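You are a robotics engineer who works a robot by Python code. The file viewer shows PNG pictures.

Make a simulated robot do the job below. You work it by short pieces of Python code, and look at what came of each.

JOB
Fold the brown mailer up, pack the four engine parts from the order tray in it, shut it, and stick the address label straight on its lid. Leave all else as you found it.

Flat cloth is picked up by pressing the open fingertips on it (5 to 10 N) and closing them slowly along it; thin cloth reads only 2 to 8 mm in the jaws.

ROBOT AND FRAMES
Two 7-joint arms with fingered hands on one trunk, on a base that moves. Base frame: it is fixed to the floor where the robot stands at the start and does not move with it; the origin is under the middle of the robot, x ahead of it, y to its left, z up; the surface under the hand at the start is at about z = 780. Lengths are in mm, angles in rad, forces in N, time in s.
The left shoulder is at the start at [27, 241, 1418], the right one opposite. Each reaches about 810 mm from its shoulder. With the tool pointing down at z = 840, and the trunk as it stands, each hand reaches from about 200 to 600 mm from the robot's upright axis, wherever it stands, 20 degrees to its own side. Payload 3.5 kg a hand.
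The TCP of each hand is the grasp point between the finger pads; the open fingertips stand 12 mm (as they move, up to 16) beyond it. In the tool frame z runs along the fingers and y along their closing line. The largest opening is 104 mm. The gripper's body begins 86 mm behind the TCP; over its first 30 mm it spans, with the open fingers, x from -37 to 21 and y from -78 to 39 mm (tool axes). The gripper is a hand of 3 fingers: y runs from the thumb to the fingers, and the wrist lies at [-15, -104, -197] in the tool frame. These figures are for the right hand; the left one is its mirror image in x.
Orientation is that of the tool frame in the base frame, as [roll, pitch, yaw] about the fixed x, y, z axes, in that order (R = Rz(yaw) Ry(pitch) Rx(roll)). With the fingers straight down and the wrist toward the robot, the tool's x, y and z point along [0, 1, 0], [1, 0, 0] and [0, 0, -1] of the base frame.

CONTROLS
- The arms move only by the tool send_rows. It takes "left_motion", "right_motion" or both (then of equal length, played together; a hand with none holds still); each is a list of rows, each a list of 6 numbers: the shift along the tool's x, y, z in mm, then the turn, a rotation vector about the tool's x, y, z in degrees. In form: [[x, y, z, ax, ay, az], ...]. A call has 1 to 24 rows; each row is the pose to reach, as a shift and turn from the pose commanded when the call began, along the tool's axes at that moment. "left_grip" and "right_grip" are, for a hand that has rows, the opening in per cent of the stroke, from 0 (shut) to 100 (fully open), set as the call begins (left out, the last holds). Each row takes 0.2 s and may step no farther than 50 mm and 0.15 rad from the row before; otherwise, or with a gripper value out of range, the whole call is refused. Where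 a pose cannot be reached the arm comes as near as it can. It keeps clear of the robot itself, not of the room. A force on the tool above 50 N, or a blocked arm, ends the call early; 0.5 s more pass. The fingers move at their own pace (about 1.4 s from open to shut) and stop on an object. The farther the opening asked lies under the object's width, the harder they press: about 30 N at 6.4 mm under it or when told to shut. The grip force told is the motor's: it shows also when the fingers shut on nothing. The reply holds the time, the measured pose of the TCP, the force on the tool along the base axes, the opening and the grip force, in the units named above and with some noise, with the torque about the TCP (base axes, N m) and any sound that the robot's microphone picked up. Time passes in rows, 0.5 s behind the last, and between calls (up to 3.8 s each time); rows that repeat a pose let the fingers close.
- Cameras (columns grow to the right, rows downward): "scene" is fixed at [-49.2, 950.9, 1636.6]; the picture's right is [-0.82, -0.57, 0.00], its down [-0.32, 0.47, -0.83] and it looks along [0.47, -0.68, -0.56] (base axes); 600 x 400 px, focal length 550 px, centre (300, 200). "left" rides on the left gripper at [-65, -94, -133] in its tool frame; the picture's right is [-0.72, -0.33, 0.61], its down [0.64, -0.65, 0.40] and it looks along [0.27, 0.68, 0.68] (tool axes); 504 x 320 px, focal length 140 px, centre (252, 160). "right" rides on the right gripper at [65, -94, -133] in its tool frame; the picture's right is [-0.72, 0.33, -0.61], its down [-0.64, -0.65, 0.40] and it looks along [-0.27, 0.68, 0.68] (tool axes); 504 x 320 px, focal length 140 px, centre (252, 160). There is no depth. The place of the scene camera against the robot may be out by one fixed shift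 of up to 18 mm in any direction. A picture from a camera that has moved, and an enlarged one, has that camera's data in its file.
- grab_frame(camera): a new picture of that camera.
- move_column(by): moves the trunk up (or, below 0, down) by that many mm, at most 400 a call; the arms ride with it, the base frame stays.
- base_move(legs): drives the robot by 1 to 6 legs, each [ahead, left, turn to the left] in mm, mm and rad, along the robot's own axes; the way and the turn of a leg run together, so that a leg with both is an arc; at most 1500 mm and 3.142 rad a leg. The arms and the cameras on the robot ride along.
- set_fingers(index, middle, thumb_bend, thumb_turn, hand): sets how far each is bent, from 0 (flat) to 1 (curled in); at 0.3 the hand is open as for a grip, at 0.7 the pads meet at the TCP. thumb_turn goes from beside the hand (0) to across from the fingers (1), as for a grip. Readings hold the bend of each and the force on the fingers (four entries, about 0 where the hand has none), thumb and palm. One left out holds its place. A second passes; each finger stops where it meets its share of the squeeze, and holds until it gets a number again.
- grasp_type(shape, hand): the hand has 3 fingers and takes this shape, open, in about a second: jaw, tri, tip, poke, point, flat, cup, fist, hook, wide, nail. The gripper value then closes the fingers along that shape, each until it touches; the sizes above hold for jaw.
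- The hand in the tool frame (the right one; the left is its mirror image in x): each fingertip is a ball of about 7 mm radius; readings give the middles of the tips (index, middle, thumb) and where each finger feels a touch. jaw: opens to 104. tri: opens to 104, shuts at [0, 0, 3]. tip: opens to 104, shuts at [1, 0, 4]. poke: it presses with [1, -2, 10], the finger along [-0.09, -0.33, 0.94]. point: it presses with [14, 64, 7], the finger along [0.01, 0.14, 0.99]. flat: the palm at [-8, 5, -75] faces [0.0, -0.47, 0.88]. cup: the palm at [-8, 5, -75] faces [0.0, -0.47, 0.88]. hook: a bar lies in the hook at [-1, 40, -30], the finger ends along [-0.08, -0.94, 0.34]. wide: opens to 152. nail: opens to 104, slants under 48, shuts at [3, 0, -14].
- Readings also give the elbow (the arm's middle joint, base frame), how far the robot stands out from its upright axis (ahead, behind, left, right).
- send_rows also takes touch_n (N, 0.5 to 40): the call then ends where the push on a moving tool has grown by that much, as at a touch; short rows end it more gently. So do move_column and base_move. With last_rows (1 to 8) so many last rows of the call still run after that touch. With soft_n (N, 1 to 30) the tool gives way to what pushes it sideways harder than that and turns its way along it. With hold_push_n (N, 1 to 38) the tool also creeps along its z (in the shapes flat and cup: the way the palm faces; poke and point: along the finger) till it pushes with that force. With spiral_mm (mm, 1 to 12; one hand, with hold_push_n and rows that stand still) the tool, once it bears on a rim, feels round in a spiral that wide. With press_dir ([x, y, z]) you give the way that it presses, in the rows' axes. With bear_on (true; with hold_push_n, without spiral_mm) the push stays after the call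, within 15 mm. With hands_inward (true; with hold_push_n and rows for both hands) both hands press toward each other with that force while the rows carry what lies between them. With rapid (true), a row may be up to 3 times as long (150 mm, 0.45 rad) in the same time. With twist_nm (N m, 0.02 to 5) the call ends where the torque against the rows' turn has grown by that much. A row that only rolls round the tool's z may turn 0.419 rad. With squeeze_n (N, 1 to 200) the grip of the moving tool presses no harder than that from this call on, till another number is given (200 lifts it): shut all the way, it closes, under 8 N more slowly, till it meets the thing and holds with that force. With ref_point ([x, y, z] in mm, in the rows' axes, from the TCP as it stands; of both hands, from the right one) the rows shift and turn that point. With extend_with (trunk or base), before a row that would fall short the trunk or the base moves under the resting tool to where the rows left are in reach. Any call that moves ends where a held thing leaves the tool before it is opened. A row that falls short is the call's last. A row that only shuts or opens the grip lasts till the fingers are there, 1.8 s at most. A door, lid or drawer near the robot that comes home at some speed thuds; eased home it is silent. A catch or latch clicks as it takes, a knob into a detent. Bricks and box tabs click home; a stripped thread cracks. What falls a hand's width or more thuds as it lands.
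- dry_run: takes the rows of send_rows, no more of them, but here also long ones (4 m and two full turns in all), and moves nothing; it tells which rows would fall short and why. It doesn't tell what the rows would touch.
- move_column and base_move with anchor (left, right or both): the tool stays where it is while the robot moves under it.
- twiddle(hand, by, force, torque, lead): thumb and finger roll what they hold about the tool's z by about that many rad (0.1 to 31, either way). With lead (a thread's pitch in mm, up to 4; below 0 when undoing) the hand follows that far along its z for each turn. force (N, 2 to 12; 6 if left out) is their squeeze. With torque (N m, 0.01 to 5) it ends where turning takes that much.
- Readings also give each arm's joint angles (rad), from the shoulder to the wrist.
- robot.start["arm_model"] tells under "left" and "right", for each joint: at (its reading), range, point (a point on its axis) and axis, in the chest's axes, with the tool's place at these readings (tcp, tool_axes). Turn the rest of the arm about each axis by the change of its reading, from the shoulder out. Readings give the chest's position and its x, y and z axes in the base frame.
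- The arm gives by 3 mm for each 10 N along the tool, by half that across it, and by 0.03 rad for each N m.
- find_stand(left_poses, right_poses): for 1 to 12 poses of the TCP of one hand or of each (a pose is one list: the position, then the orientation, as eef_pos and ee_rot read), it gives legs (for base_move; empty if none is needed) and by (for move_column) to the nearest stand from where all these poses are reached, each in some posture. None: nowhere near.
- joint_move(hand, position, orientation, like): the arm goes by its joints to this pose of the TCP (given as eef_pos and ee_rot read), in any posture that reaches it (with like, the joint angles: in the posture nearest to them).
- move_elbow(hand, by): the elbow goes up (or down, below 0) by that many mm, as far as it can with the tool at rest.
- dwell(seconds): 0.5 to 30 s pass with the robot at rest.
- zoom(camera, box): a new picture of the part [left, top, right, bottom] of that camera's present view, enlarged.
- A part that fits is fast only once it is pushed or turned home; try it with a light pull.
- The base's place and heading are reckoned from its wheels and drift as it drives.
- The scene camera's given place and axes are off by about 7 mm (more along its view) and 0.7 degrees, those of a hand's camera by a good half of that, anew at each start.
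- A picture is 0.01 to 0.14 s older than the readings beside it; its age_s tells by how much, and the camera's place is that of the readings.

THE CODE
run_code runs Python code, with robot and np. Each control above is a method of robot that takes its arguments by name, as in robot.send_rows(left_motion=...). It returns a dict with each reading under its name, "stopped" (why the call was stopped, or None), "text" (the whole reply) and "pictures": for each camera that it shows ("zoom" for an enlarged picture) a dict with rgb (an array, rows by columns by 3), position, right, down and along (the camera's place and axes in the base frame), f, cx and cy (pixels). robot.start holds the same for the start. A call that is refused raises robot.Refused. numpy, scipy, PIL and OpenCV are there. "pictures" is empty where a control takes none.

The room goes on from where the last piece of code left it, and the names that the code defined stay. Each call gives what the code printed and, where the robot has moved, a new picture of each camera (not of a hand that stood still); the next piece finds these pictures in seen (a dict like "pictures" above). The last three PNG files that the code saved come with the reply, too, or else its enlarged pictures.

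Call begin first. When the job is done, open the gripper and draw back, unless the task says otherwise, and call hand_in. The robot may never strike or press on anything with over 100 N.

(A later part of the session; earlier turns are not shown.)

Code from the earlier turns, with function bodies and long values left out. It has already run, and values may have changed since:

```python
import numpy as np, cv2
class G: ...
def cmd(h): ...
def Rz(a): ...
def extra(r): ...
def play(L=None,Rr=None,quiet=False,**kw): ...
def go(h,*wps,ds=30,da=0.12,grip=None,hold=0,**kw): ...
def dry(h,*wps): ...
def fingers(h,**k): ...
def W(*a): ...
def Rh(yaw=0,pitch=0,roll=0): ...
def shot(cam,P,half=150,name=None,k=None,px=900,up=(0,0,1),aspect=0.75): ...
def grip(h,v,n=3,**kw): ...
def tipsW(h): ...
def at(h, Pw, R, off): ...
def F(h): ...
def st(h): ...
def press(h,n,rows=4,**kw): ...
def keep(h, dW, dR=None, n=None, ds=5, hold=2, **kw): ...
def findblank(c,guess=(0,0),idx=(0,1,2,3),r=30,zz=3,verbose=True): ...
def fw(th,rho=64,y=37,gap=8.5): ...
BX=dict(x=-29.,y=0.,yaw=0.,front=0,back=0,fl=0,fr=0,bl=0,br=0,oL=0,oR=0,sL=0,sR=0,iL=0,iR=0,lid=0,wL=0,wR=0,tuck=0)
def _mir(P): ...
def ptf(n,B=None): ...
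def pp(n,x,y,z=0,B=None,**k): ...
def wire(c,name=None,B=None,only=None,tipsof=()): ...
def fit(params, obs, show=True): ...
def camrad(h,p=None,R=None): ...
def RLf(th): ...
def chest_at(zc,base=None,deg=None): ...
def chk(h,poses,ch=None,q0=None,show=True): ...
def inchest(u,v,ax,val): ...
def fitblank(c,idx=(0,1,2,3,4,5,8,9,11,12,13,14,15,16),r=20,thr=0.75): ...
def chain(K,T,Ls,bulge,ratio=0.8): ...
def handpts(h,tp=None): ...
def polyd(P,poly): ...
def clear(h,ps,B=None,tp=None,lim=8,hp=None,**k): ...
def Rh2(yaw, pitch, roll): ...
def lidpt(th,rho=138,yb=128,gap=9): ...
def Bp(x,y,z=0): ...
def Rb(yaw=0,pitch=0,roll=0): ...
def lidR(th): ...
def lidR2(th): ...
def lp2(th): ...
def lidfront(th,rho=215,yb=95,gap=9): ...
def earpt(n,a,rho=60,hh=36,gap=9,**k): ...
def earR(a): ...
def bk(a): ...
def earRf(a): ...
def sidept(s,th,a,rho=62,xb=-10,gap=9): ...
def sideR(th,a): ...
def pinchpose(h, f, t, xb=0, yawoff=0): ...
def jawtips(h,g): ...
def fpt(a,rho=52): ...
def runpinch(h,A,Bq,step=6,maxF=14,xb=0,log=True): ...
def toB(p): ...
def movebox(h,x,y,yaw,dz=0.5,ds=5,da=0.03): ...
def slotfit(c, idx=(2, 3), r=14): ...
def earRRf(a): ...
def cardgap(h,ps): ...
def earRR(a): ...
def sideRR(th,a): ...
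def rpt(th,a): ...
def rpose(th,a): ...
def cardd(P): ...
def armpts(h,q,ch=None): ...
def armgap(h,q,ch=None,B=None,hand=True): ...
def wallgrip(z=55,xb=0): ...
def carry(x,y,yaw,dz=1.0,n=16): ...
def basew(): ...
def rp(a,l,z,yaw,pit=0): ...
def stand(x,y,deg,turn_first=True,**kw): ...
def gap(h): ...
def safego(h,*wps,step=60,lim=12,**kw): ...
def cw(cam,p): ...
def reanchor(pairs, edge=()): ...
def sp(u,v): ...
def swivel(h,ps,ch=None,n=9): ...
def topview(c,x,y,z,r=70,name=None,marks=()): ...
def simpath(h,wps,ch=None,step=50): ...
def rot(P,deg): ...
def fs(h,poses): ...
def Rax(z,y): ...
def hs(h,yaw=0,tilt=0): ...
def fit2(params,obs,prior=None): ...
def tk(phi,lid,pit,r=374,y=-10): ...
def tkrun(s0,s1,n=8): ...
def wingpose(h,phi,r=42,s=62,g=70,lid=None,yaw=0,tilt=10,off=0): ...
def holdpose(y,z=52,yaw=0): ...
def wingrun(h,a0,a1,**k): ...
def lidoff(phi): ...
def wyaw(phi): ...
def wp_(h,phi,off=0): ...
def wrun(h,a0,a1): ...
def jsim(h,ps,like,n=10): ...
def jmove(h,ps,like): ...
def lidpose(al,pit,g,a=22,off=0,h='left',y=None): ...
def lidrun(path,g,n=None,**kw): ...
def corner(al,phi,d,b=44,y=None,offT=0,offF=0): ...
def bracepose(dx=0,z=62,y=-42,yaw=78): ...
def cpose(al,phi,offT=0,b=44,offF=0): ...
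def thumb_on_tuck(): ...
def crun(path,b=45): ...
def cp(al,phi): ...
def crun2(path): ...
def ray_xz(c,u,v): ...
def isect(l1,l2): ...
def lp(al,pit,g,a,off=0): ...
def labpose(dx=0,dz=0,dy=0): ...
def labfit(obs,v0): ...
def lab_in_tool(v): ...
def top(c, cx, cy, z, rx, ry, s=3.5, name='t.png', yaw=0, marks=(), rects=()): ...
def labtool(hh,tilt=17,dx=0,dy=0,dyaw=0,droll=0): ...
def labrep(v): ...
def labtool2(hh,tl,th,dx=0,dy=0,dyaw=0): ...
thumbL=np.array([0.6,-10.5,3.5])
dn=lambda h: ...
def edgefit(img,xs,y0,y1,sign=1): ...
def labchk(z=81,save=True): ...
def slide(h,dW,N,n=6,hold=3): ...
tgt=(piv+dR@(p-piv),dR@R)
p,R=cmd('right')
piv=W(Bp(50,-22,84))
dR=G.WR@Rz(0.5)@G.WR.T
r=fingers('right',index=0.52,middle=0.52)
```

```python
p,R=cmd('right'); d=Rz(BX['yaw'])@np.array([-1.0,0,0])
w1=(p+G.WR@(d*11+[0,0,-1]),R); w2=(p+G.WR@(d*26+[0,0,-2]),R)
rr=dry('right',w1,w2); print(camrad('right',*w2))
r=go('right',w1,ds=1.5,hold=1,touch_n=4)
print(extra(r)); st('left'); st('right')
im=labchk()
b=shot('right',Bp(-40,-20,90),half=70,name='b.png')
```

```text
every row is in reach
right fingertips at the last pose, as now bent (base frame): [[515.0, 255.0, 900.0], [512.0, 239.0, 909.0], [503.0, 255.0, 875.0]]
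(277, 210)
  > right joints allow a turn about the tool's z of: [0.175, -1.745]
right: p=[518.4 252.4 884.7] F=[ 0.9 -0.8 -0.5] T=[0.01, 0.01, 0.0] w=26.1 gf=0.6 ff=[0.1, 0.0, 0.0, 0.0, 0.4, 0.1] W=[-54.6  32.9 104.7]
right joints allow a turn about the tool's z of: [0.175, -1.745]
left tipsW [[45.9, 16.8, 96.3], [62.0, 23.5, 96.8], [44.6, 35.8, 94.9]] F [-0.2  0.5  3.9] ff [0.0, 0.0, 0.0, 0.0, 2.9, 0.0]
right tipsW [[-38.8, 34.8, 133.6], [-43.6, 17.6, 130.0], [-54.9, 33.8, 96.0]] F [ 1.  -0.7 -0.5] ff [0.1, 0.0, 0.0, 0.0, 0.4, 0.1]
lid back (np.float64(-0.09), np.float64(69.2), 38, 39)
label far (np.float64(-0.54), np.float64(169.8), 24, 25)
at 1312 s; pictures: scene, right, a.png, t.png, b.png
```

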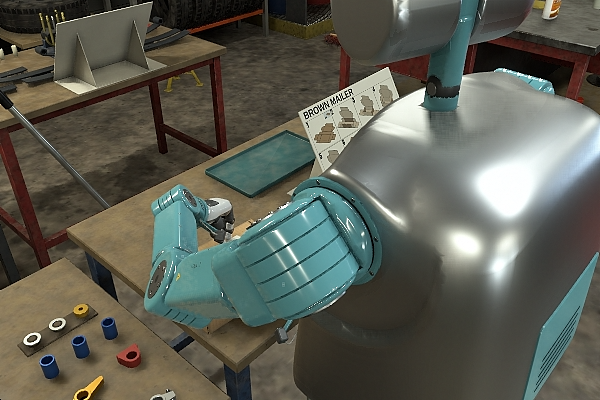

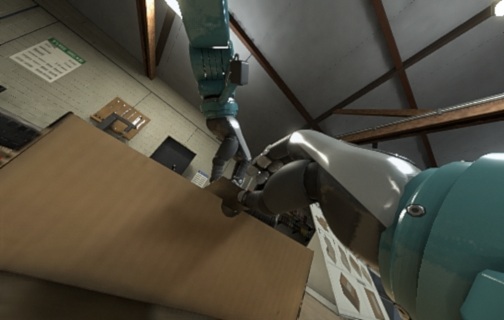

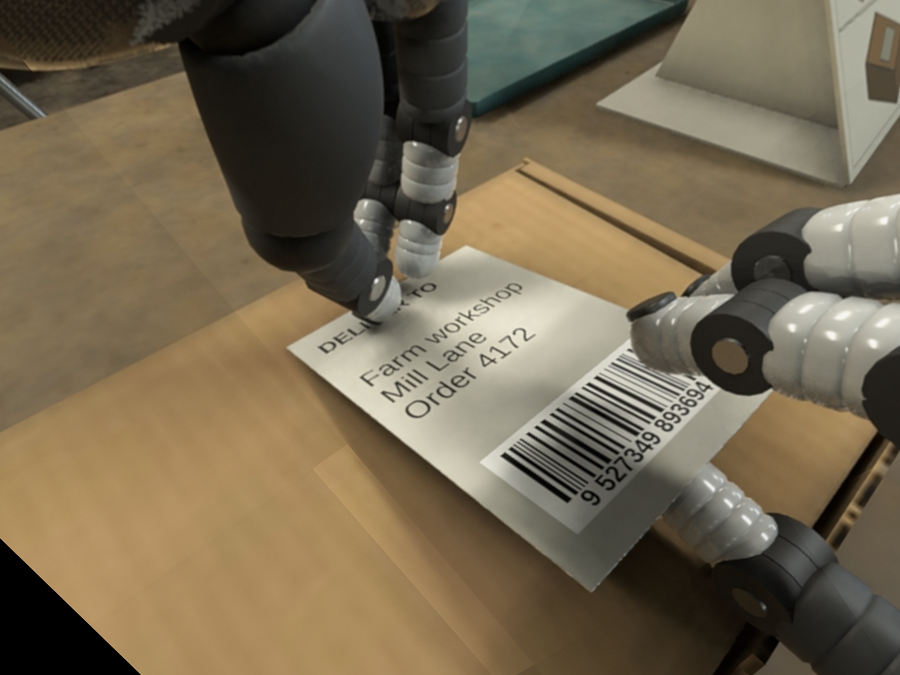

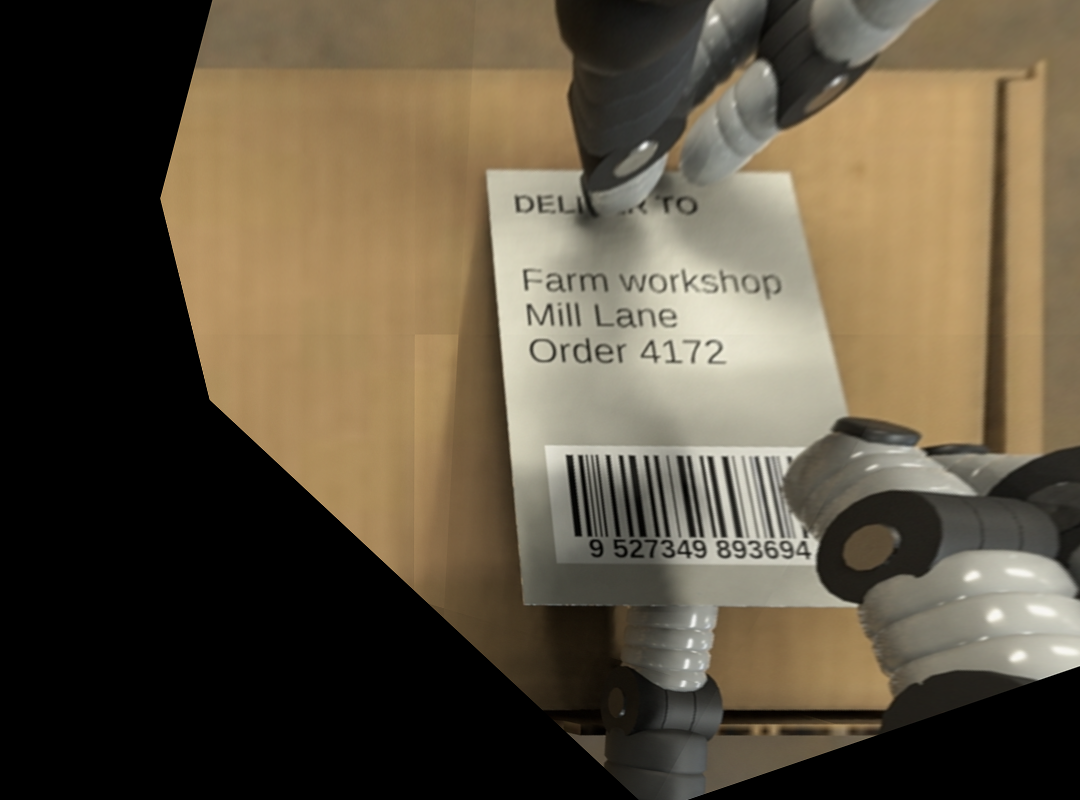

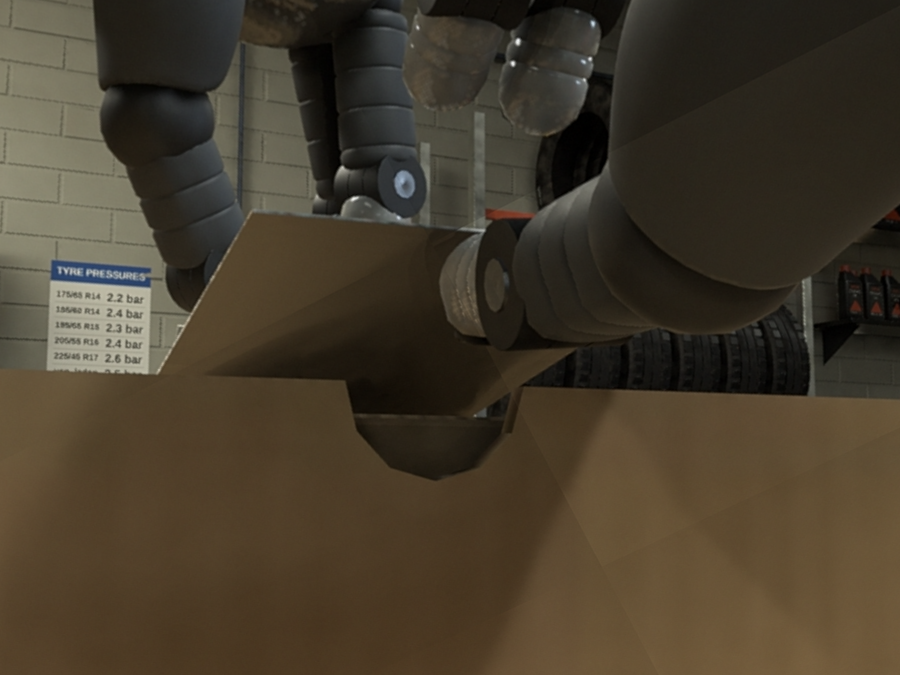

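```python
p,R=cmd('right')
w1=(p+G.WR@(d*3+[0,-1.2,-1]),R); w2=(p+G.WR@(d*15+[0,-1.5,-1]),R)
r=go('right',w1,w2,ds=1.0,hold=3)
print(extra(r)); st('left'); st('right')
im=labchk()
b=shot('right',Bp(-40,-20,90),half=70,name='b.png')
```

```text
> right joints allow a turn about the tool's z of: [0.175, -1.745]
right: p=[503.6 252.9 884.3] F=[-0.2  1.2 -0.8] T=[0.01, 0.01, 0.0] w=27.4 gf=0.1 ff=[0.0, 0.1, 0.0, 0.0, 0.1, 0.0] W=[-69.4  31.5 104.3]
right joints allow a turn about the tool's z of: [0.175, -1.745]
left tipsW [[46.1, 16.3, 90.7], [62.1, 23.0, 91.2], [44.5, 35.2, 89.4]] F [-0.   1.6  1.9] ff [0.0, 0.0, 0.1, 0.1, 2.0, 0.0]
right tipsW [[-53.0, 34.0, 135.3], [-58.4, 16.2, 129.6], [-68.4, 32.2, 96.4]] F [-0.4  1.2 -0.8] ff [0.0, 0.1, 0.0, 0.0, 0.1, 0.0]
lid back (np.float64(0.01), np.float64(79.0), 35, 39)
label far (np.float64(-0.43), np.float64(180.3), 22, 25)
at 1317 s; pictures: scene, right, left, a.png, t.png, b.png
```

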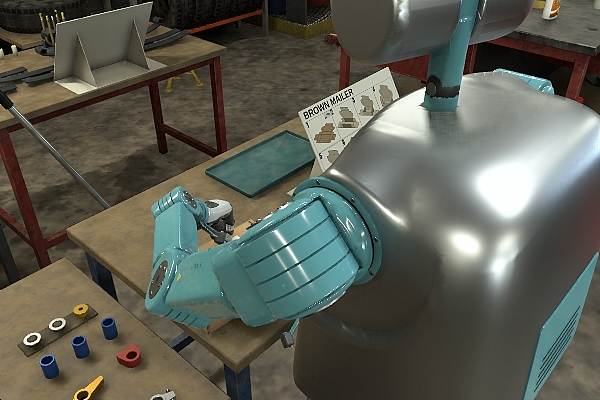

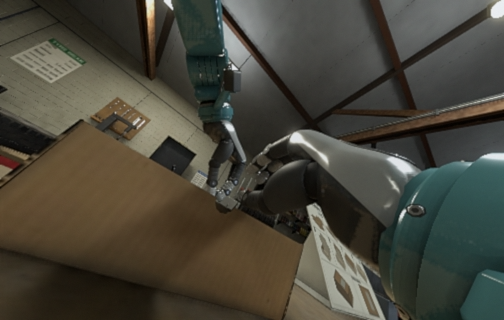

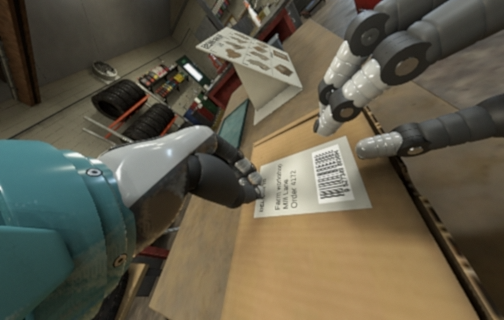

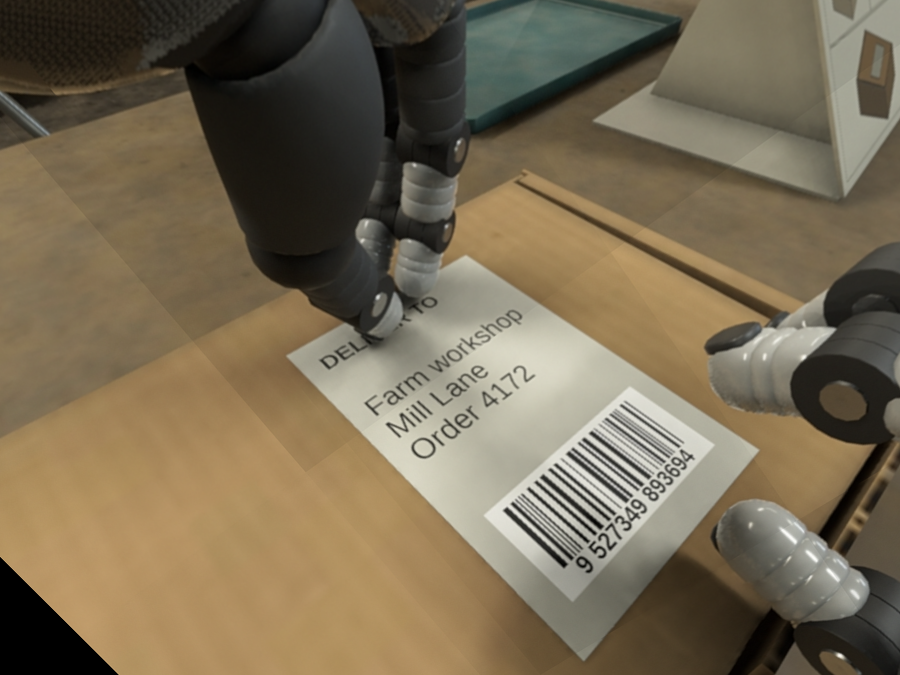

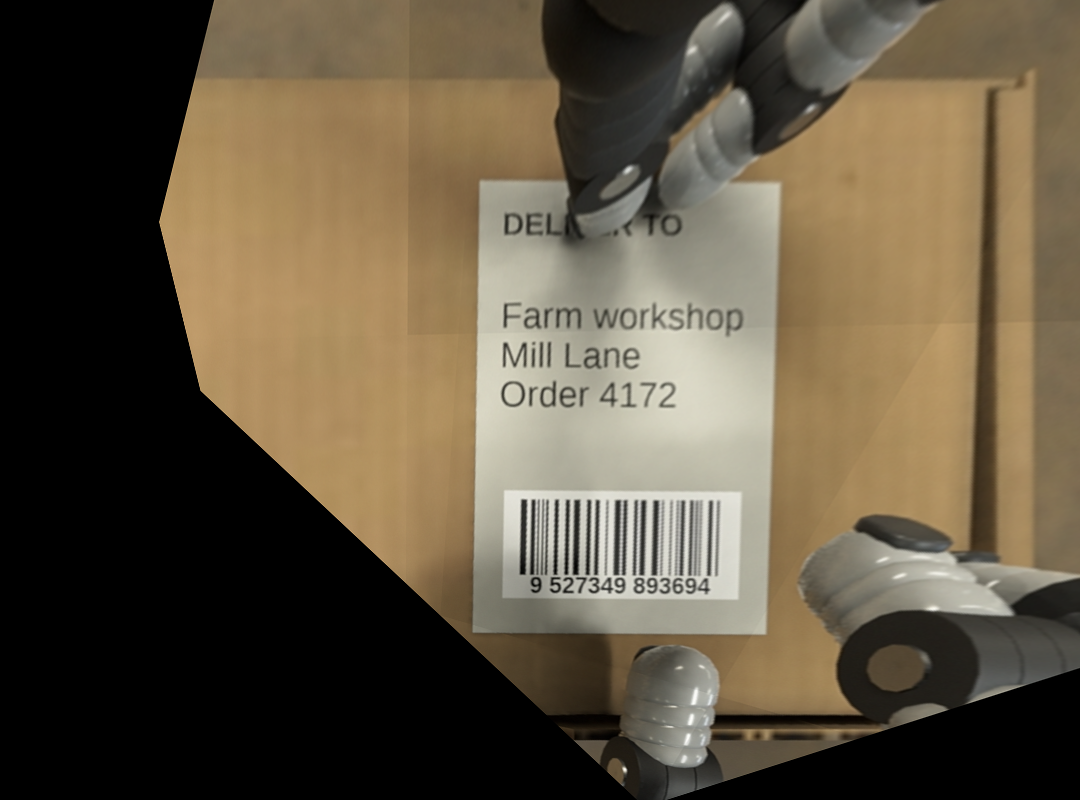

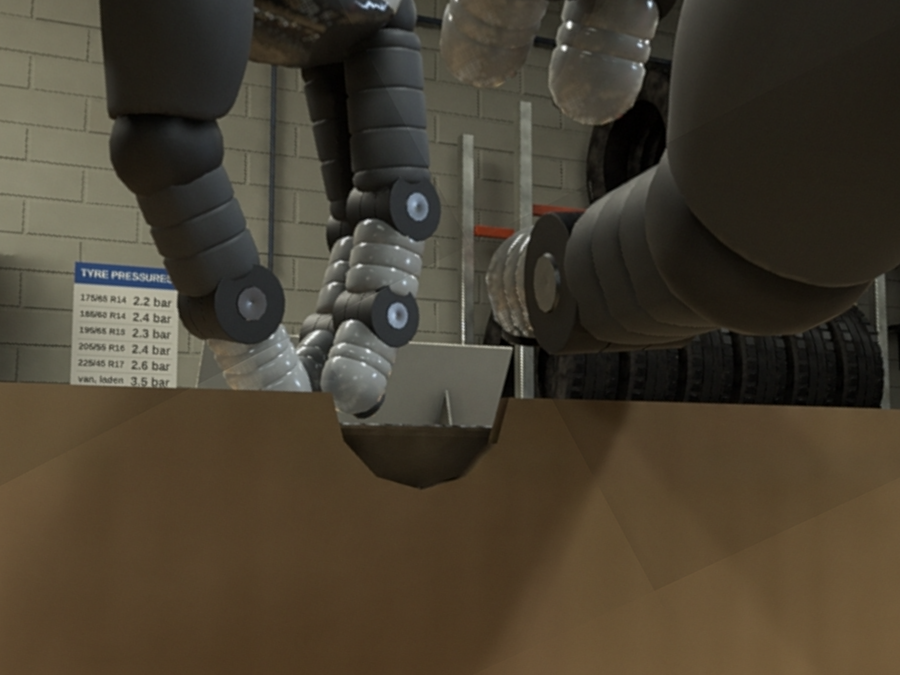

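```python
r=press('left',8,rows=10,bear_on=True,press_dir=dn('left'))
print(extra(r)); st('left')
p,R=cmd('right')
w1=(p+G.WR@np.array([0,-10,45.]),R); w2=(W([-30,-110,210]),Rh(20,45)); w3=(W([-10,-150,220]),Rh(35,15))
simpath('right',[w1,w2,w3])
dry('right',w1,w2,w3); print([camrad('right',*w) for w in (w1,w2,w3)])
```

```text
> left joints allow a turn about the tool's z of: [0.349, -1.222]
left: p=[620.  232.6 873.5] F=[-1.8  1.2  8.3] T=[0.1, 0.08, 0.02] w=3.8 gf=0.0 ff=[0.0, 0.0, 0.0, 0.0, 7.9, 0.0] W=[48.7 26.1 93.5]
left joints allow a turn about the tool's z of: [0.349, -1.222]
left tipsW [[46.3, 15.8, 90.6], [62.4, 22.5, 91.1], [44.7, 34.7, 89.3]] F [-1.9  1.   8.3] ff [0.0, 0.0, 0.0, 0.0, 7.9, 0.0]
[-70.  22. 149.] e 0 0.0 (337, 161) elb [-459. -169.  212.] [-0.   0.1 -0.9  1.5 -2.1 -1.1  2.2] {}
[-60. -11. 165.] e 0 0.0 (306, 160) elb [-474. -221.  220.] [-0.1  0.3 -0.8  1.7 -1.9 -0.9  2. ] {}
[-50. -44. 180.] e 0 0.0 (277, 167) elb [-483. -263.  234.] [-0.1  0.4 -0.6  1.9 -1.6 -0.6  1.8] {}
[-40. -77. 195.] e 0 0.0 (247, 190) elb [-472. -312.  258.] [-0.1  0.6 -0.5  2.1 -1.1 -0.5  1.5] {}
[ -30. -110.  210.] e 0 0.0 (219, 226) elb [-436. -378.  314.] [ 0.   0.9 -0.6  2.1 -0.7 -0.4  1.4] {}
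[ -23. -123.  213.] e 0 0.0 (207, 255) elb [-392. -412.  373.] [ 0.3  1.1 -0.8  2.1 -0.2 -0.5  1.2] {}
[ -17. -137.  217.] e 0 0.0 (194, 284) elb [-360. -424.  422.] [ 0.8  1.2 -1.2  2.1  0.3 -0.4  0.9] {}
[ -10. -150.  220.] e 0 0.0 (182, 311) elb [-333. -423.  456.] [ 1.2  1.2 -1.5  2.   0.9 -0.5  0.4] {}
every row is in reach
right fingertips at the last pose, as now bent (base frame): [[567.0, 87.0, 1002.0], [572.0, 69.0, 1003.0], [534.0, 62.0, 994.0]]
[(277, 214), (350, 393), (431, 501)]
at 1319 s; pictures: scene
```

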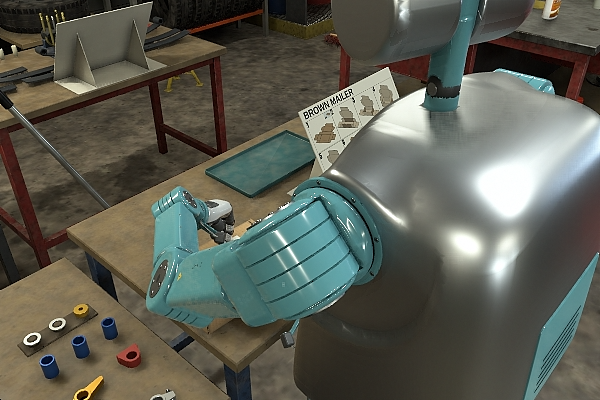

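```python
r=safego('right',w1,w2,w3)
st('left'); st('right')
b=shot('right',Bp(0,-10,80),half=170,name='b.png')
im=labchk()
```

```text
gap (181, 311) right q [1.17, 1.21, -1.47, 1.99, 0.94, -0.46, 0.43] elbowW [-332.7 -423.3  456.8] wristW [-126.  -249.4  383.4]
left tipsW [[45.9, 15.6, 91.3], [61.9, 22.4, 91.8], [44.4, 34.9, 88.9]] F [-0.4  1.9  7. ] ff [0.0, 0.0, 0.0, 0.0, 7.2, 0.0]
right tipsW [[13.8, -124.8, 223.1], [20.2, -143.1, 224.2], [-15.3, -153.8, 214.9]] F [-0.3  0.7  0.2] ff [0.1, 0.0, 0.0, 0.0, 0.0, 0.1]
lid back (np.float64(0.12), np.float64(75.9), 29, 39)
label far (np.float64(-0.35), np.float64(178.5), 22, 25)
at 1327 s; pictures: scene, right, b.png, a.png, t.png
```

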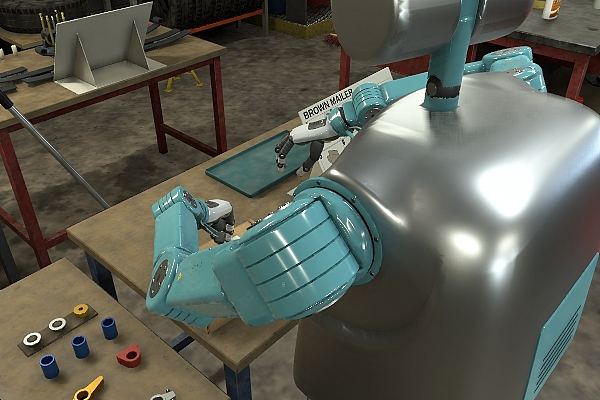

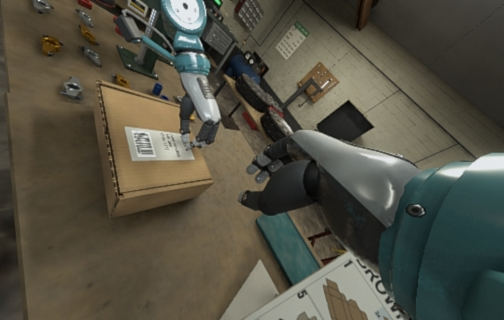

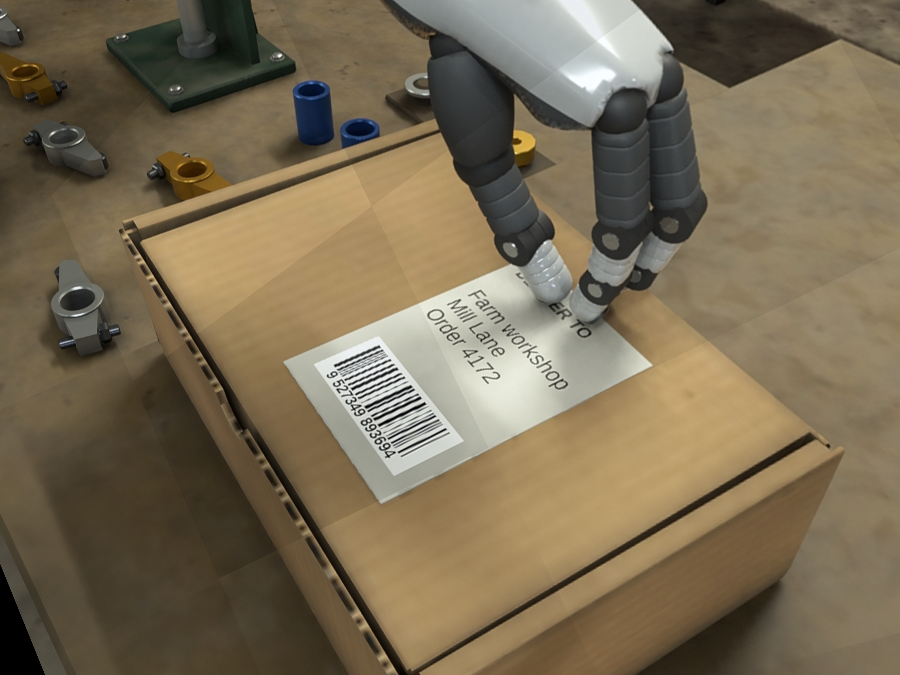

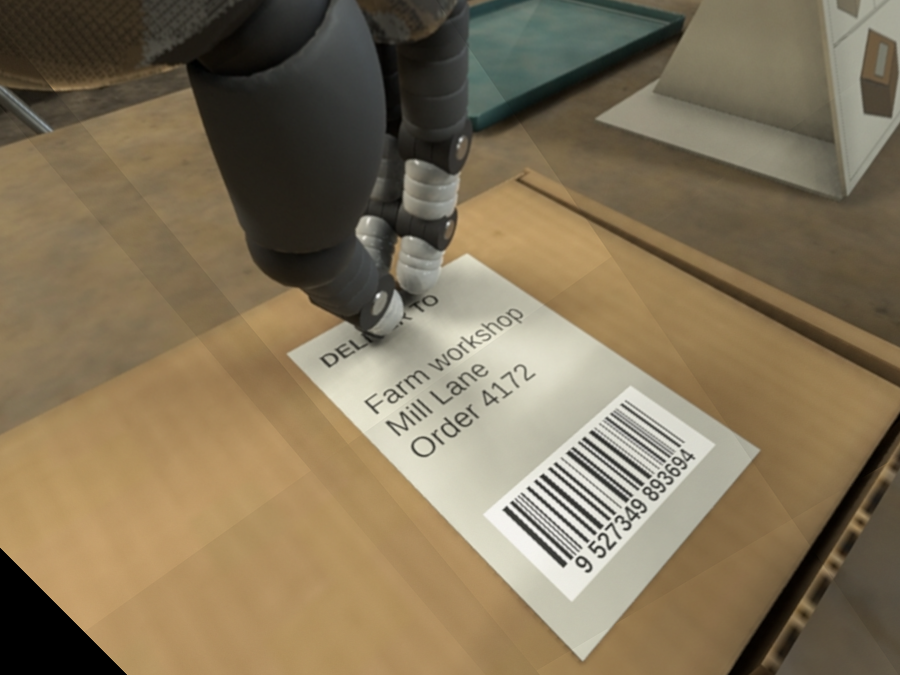

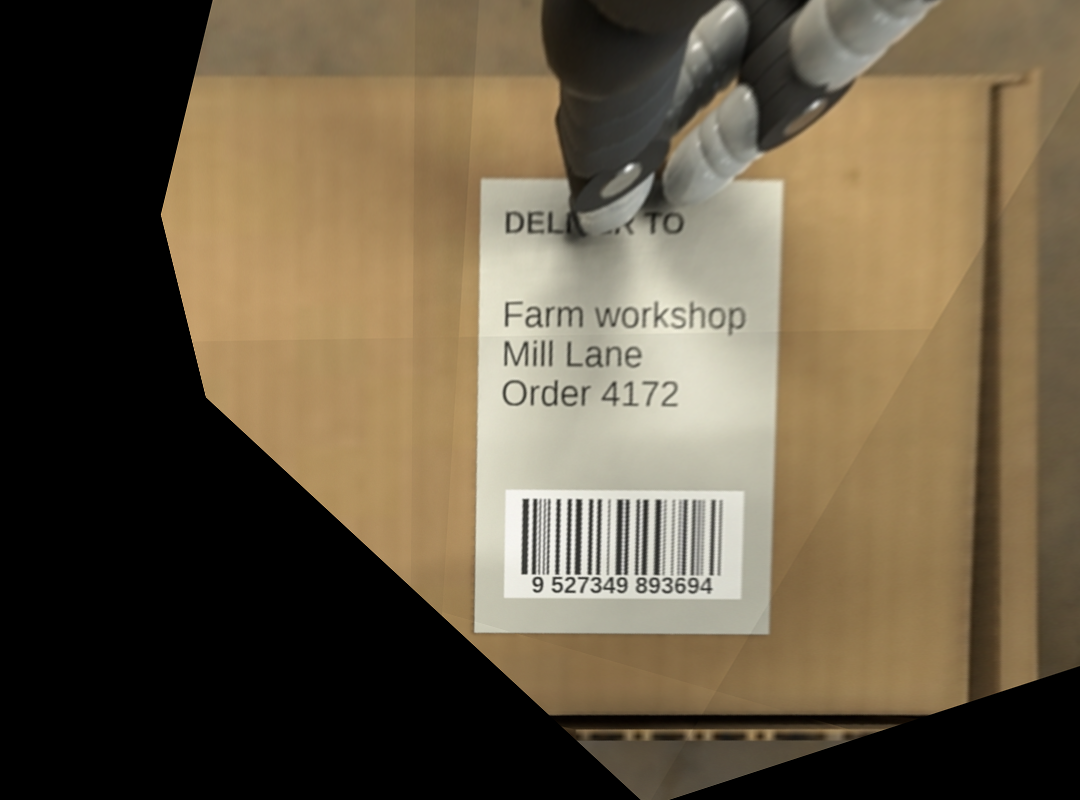

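```python
def lidz(x): return 81.5+(x-46)*0.032
RP2=Rh(-60,8)
def dab(x,y,N=10,rows=12,R=None,up=14):
    R=RP2 if R is None else R
    p,Rc=cmd('left'); 
    P=Bp(x,y,0); P[2]=lidz(x)+7
    a1=at('left',P+[0,0,up],R,thumbL); a2=at('left',P+[0,0,3],R,thumbL)
    lift=(p+np.array([0,0,max(0,a1[0][2]-p[2])]),Rc)
    r=go('left',lift,ds=8,quiet=True)
    r=go('left',a1,ds=20,quiet=True,hold=1)
    r=go('left',a2,ds=5,quiet=True,touch_n=4)
    r=press('left',N,rows=rows,press_dir=dn('left'),quiet=True)
    print((x,y),'tipsB',np.round([toB(t) for t in tipsW('left')],1).tolist(),'F',G.S['left_force'],G.S['left_finger forces'],r.get('heard'),r['stopped'])
    return r
r=dab(0,-20,10,16)
b=shot('right',Bp(0,-10,80),half=130,name='b.png')
im=labchk()
```

```text
!short left 4.2 0.0
(0, -20) tipsB [[5.7, -37.8, 89.8], [20.1, -28.1, 90.3], [1.4, -20.7, 88.6]] F [-0.7, 1.5, 6.4] [0.1, 0.0, 0.0, 0.0, 6.7, 0.0] None None
lid back (np.float64(-1.03), np.float64(71.4), 34, 39)
code230:7: RuntimeWarning: invalid value encountered in scalar divide
  w=np.clip(d[i-3:i+4],0,None); P.append((x,y0+(w*np.arange(i-3,i+4)).sum()/w.sum()))
Traceback (most recent call last):
  File "code239", line 18, in <module>
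    im=labchk()
  File "code231", line 7, in labchk
    print('label far',edgefit(im,list(range(495,585,5))+list(range(755,776,3)),158,192))
                      ~~~~~~~^^^^^^^^^^^^^^^^^^^^^^^^^^^^^^^^^^^^^^^^^^^^^^^^^^^^^^^^^^
  File "code230", line 10, in edgefit
    e=P[:,1]-np.polyval(k,P[:,0]); m=np.abs(e)<max(0.6,2*np.median(np.abs(e))); k=np.polyfit(P[m,0],P[m,1],1)
                                                                                  ~~~~~~~~~~^^^^^^^^^^^^^^^^^
TypeError: expected non-empty vector for x
at 1333 s; pictures: scene, left, b.png, a.png, t.png
```

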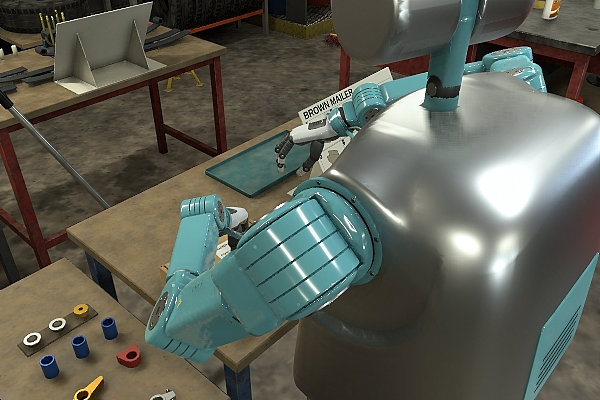

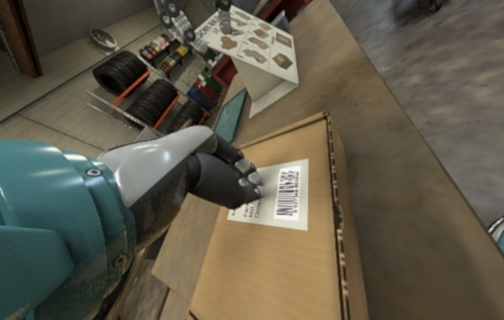

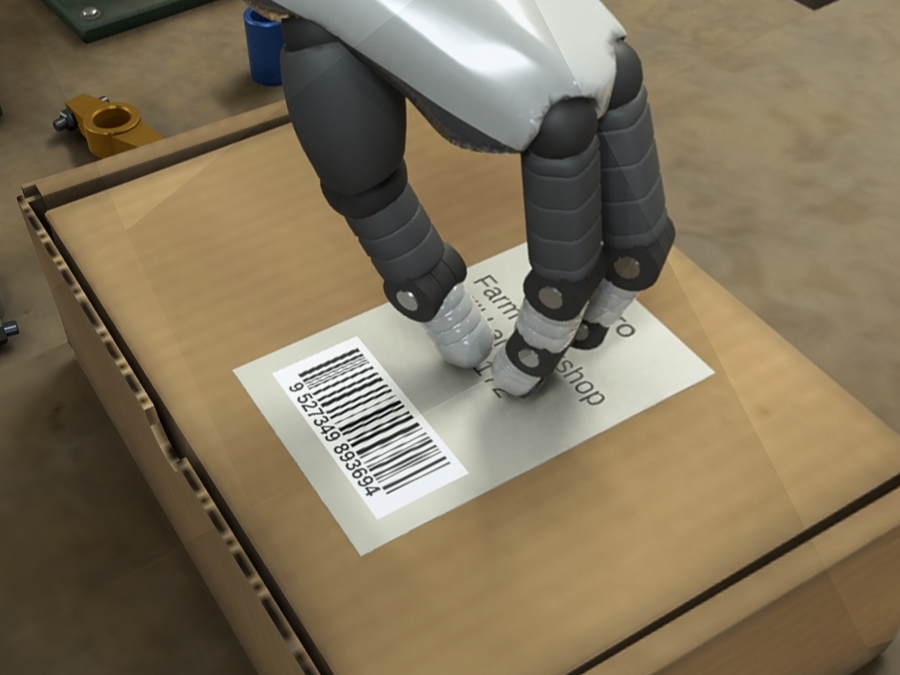

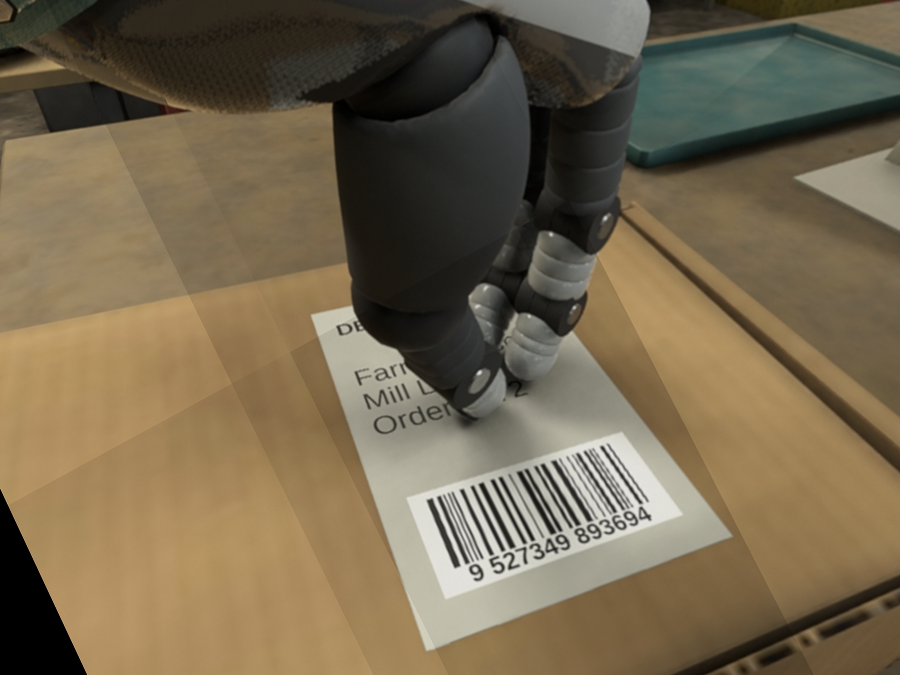

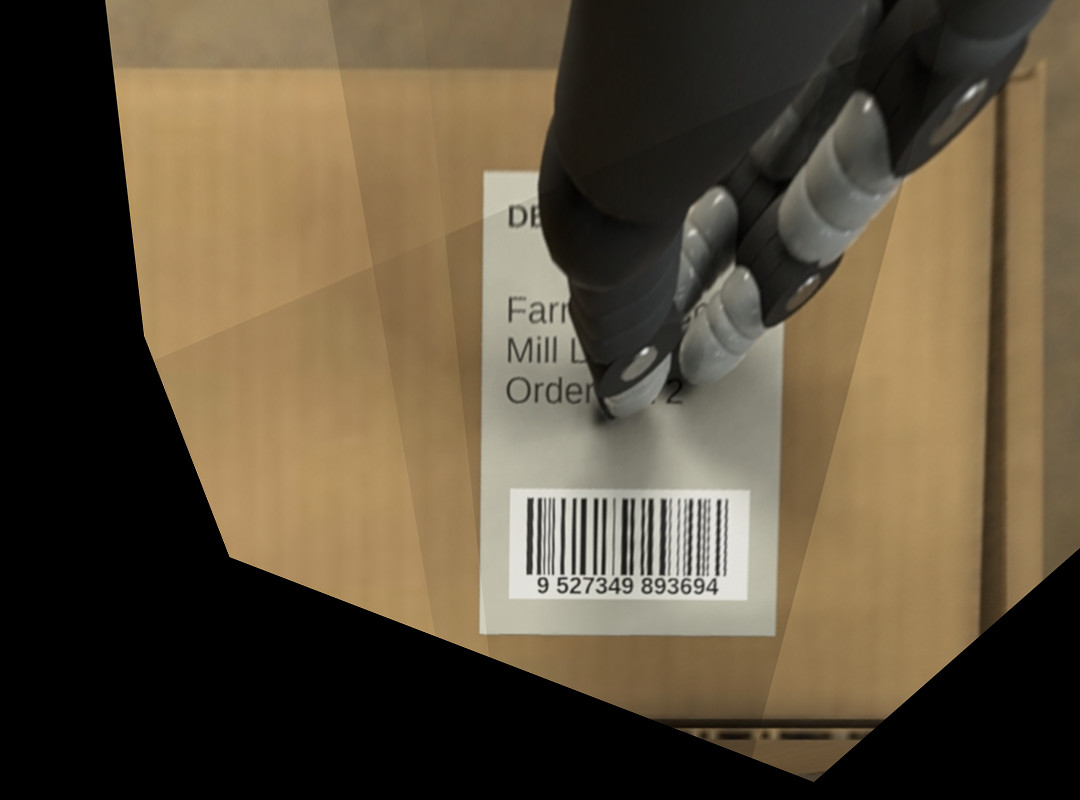

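```python
for (x,y) in [(-45,-22),(-45,5),(-45,-49),(0,-49),(0,5)]:
    r=dab(x,y,10,12)
    if r['stopped']: break
b=shot('right',Bp(0,-10,80),half=130,name='b.png')
a=shot('left',Bp(0,-20,90),half=130,name='a.png')
top(a,*Bp(0,0,0)[:2],81,100,135,s=4,name='t.png',yaw=BX['yaw'],rects=[])
```

```text
!short left 5.9 0.004
(-45, -22) tipsB [[-40.6, -42.4, 87.6], [-26.2, -32.7, 88.1], [-44.9, -24.4, 86.2]] F [-0.6, 2.6, 8.1] [0.1, 0.1, 0.1, 0.0, 8.0, 0.1] None None
  !short left 5.3 0.002
(-45, 5) tipsB [[-41.6, -15.3, 88.0], [-27.2, -5.5, 88.5], [-45.9, 2.2, 86.4]] F [-2.7, 3.5, 11.2] [0.1, 0.0, 0.0, 0.1, 11.5, 0.0] None None
  !short left 7.2 0.002
(-45, -49) tipsB [[-41.7, -68.0, 86.9], [-27.3, -58.3, 87.3], [-45.6, -50.3, 85.4]] F [-1.2, 2.0, 10.4] [0.1, 0.0, 0.0, 0.0, 10.1, 0.0] None None
  !short left 4.1 0.005
(0, -49) tipsB [[4.8, -68.5, 89.0], [19.2, -58.8, 89.6], [-0.4, -50.2, 89.3]] F [-0.7, 2.0, 8.1] [0.1, 0.0, 0.0, 0.0, 8.6, 0.1] None None
  !short left 5.0 0.0
(0, 5) tipsB [[4.2, -12.9, 89.2], [18.6, -3.2, 89.7], [-0.2, 5.7, 87.9]] F [-0.6, 3.3, 8.9] [0.0, 0.1, 0.0, 0.0, 9.6, 0.0] None None
at 1361 s; pictures: scene, left, b.png, a.png, t.png
```

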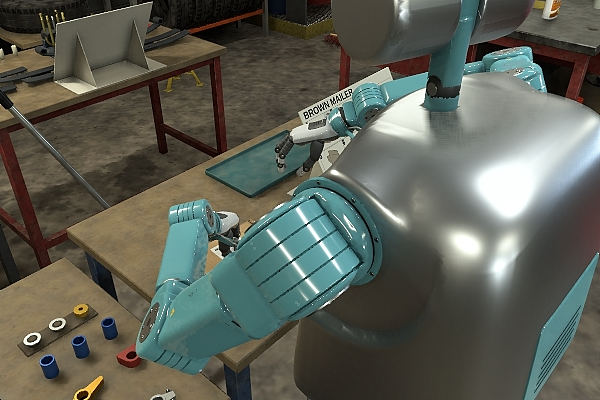

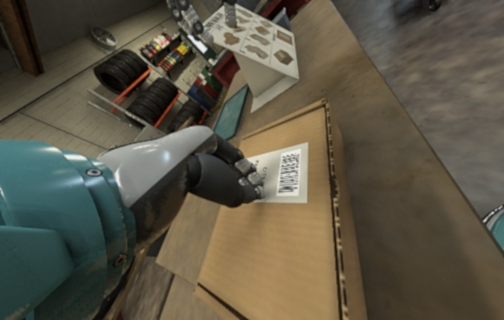

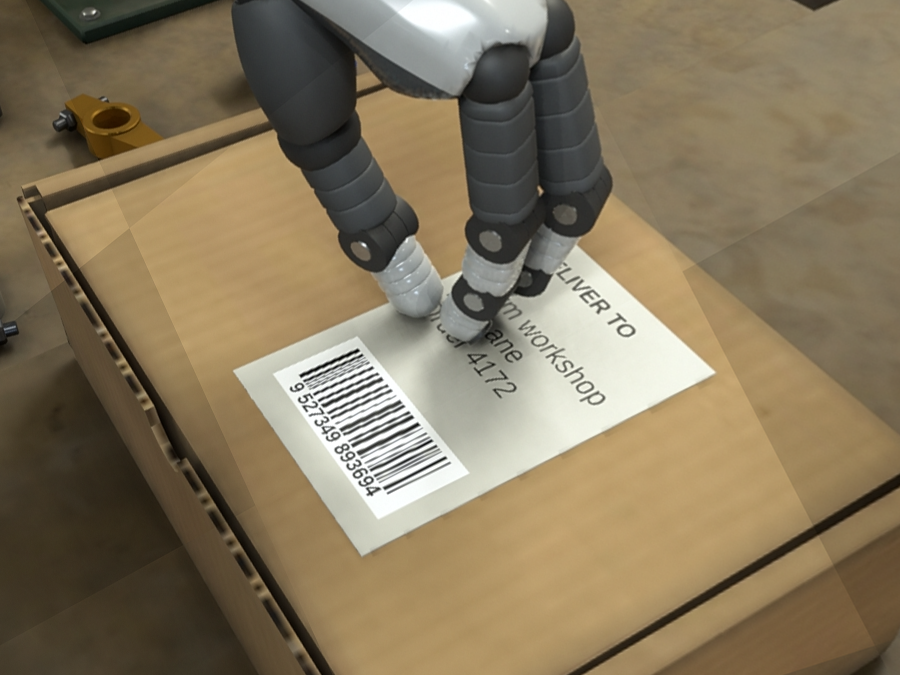

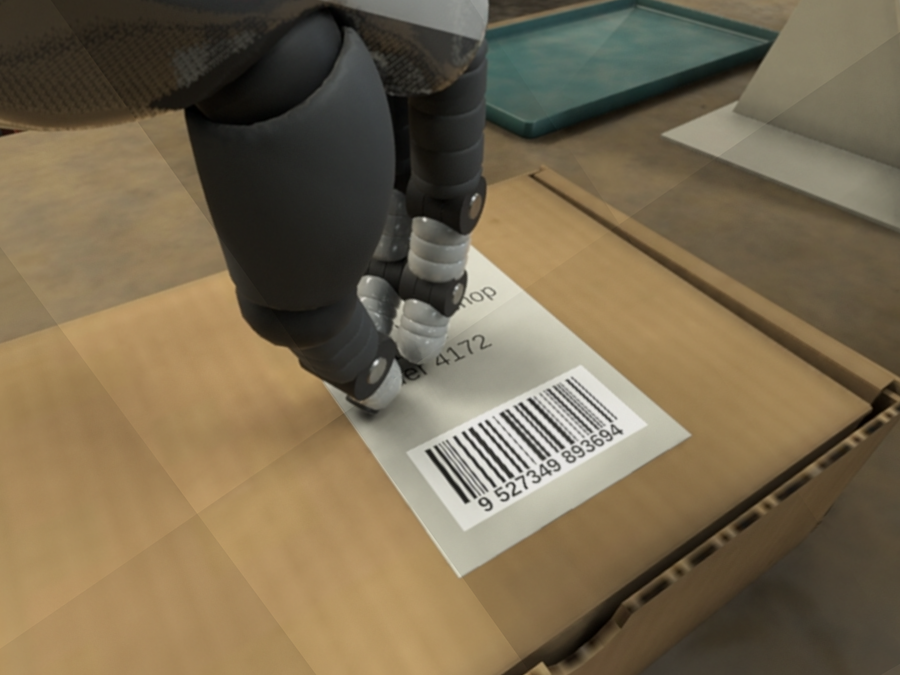

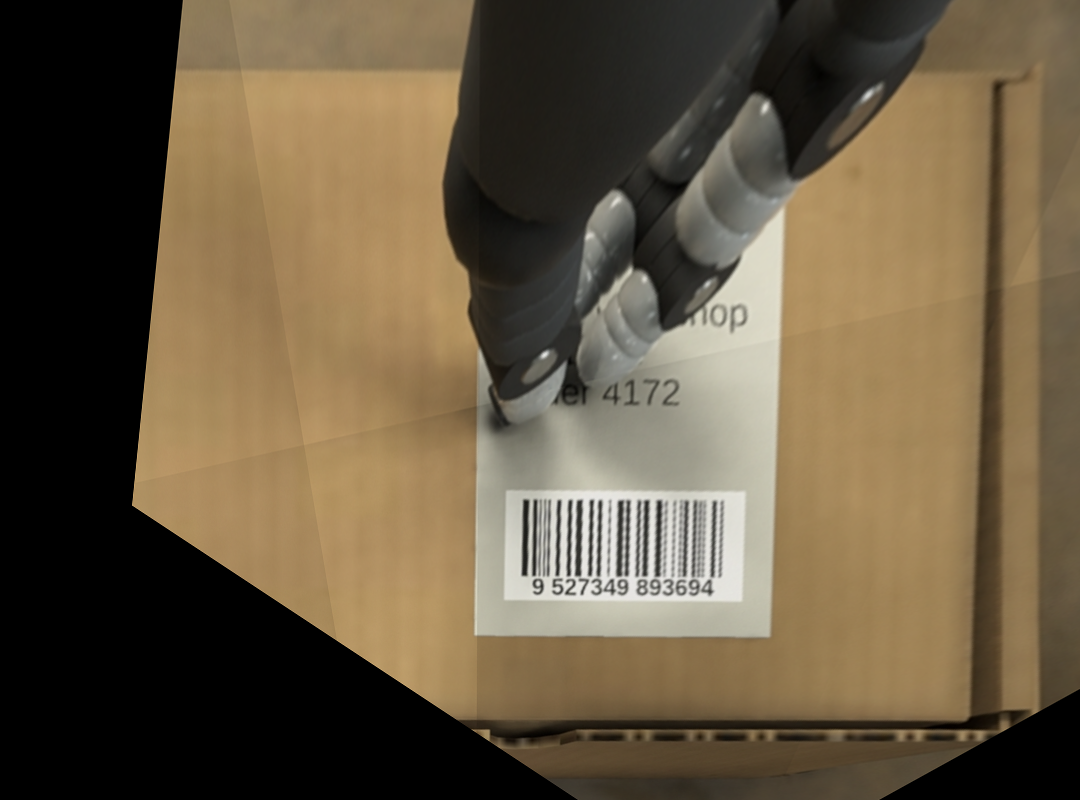

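```python
b0=shot('right',Bp(0,-10,80),half=130,name='b0.png')
for (x,y) in [(46,3),(46,-49),(40,-22)]:
    r=dab(x,y,10,12)
    if r['stopped']: break
p,R=cmd('left'); dd=G.WR@Rz(BX['yaw'])@np.array([-84.,0,-2.5])
r=play(L=[(p+dd*min(1,(i+1)/21),R) for i in range(23)],hold_push_n=5,press_dir=dn('left'))
print(extra(r)); st('left')
b=shot('right',Bp(0,-10,80),half=130,name='b.png')
a=shot('left',Bp(0,-20,90),half=130,name='a.png')
```

```text
!short left 4.3 0.0
(46, 3) tipsB [[49.3, -15.7, 89.7], [63.7, -6.0, 90.2], [44.7, 1.5, 89.0]] F [-1.6, 2.3, 10.9] [0.1, 0.0, 0.1, 0.0, 10.7, 0.0] None None
  !short left 4.8 0.006
(46, -49) tipsB [[51.5, -69.3, 91.8], [66.0, -59.6, 92.2], [46.8, -52.2, 91.1]] F [-2.3, 2.5, 11.0] [0.1, 0.1, 0.1, 0.1, 10.9, 0.1] None None
  !short left 7.2 0.002
(40, -22) tipsB [[45.8, -39.5, 91.3], [60.2, -29.7, 91.8], [40.4, -21.7, 90.1]] F [-2.1, 2.5, 9.9] [0.1, 0.1, 0.0, 0.0, 10.1, 0.0] None None
  > left joints allow a turn about the tool's z of: [1.396, -1.047]
left: p=[533.3 241.9 871.2] F=[1.6 0.5 5.5] T=[0.01, 0.01, 0.01] w=2.8 gf=0.0 ff=[0.1, 0.1, 0.0, 0.0, 5.0, 0.1] W=[-38.5  24.4  91.2]
left joints allow a turn about the tool's z of: [1.396, -1.047]
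left tipsW [[-39.5, 14.0, 87.8], [-24.5, 22.8, 88.3], [-42.7, 31.6, 87.4]] F [1.5 0.7 5.5] ff [0.1, 0.1, 0.0, 0.0, 5.0, 0.1]
at 1383 s; pictures: scene, left, b0.png, b.png, a.png
```

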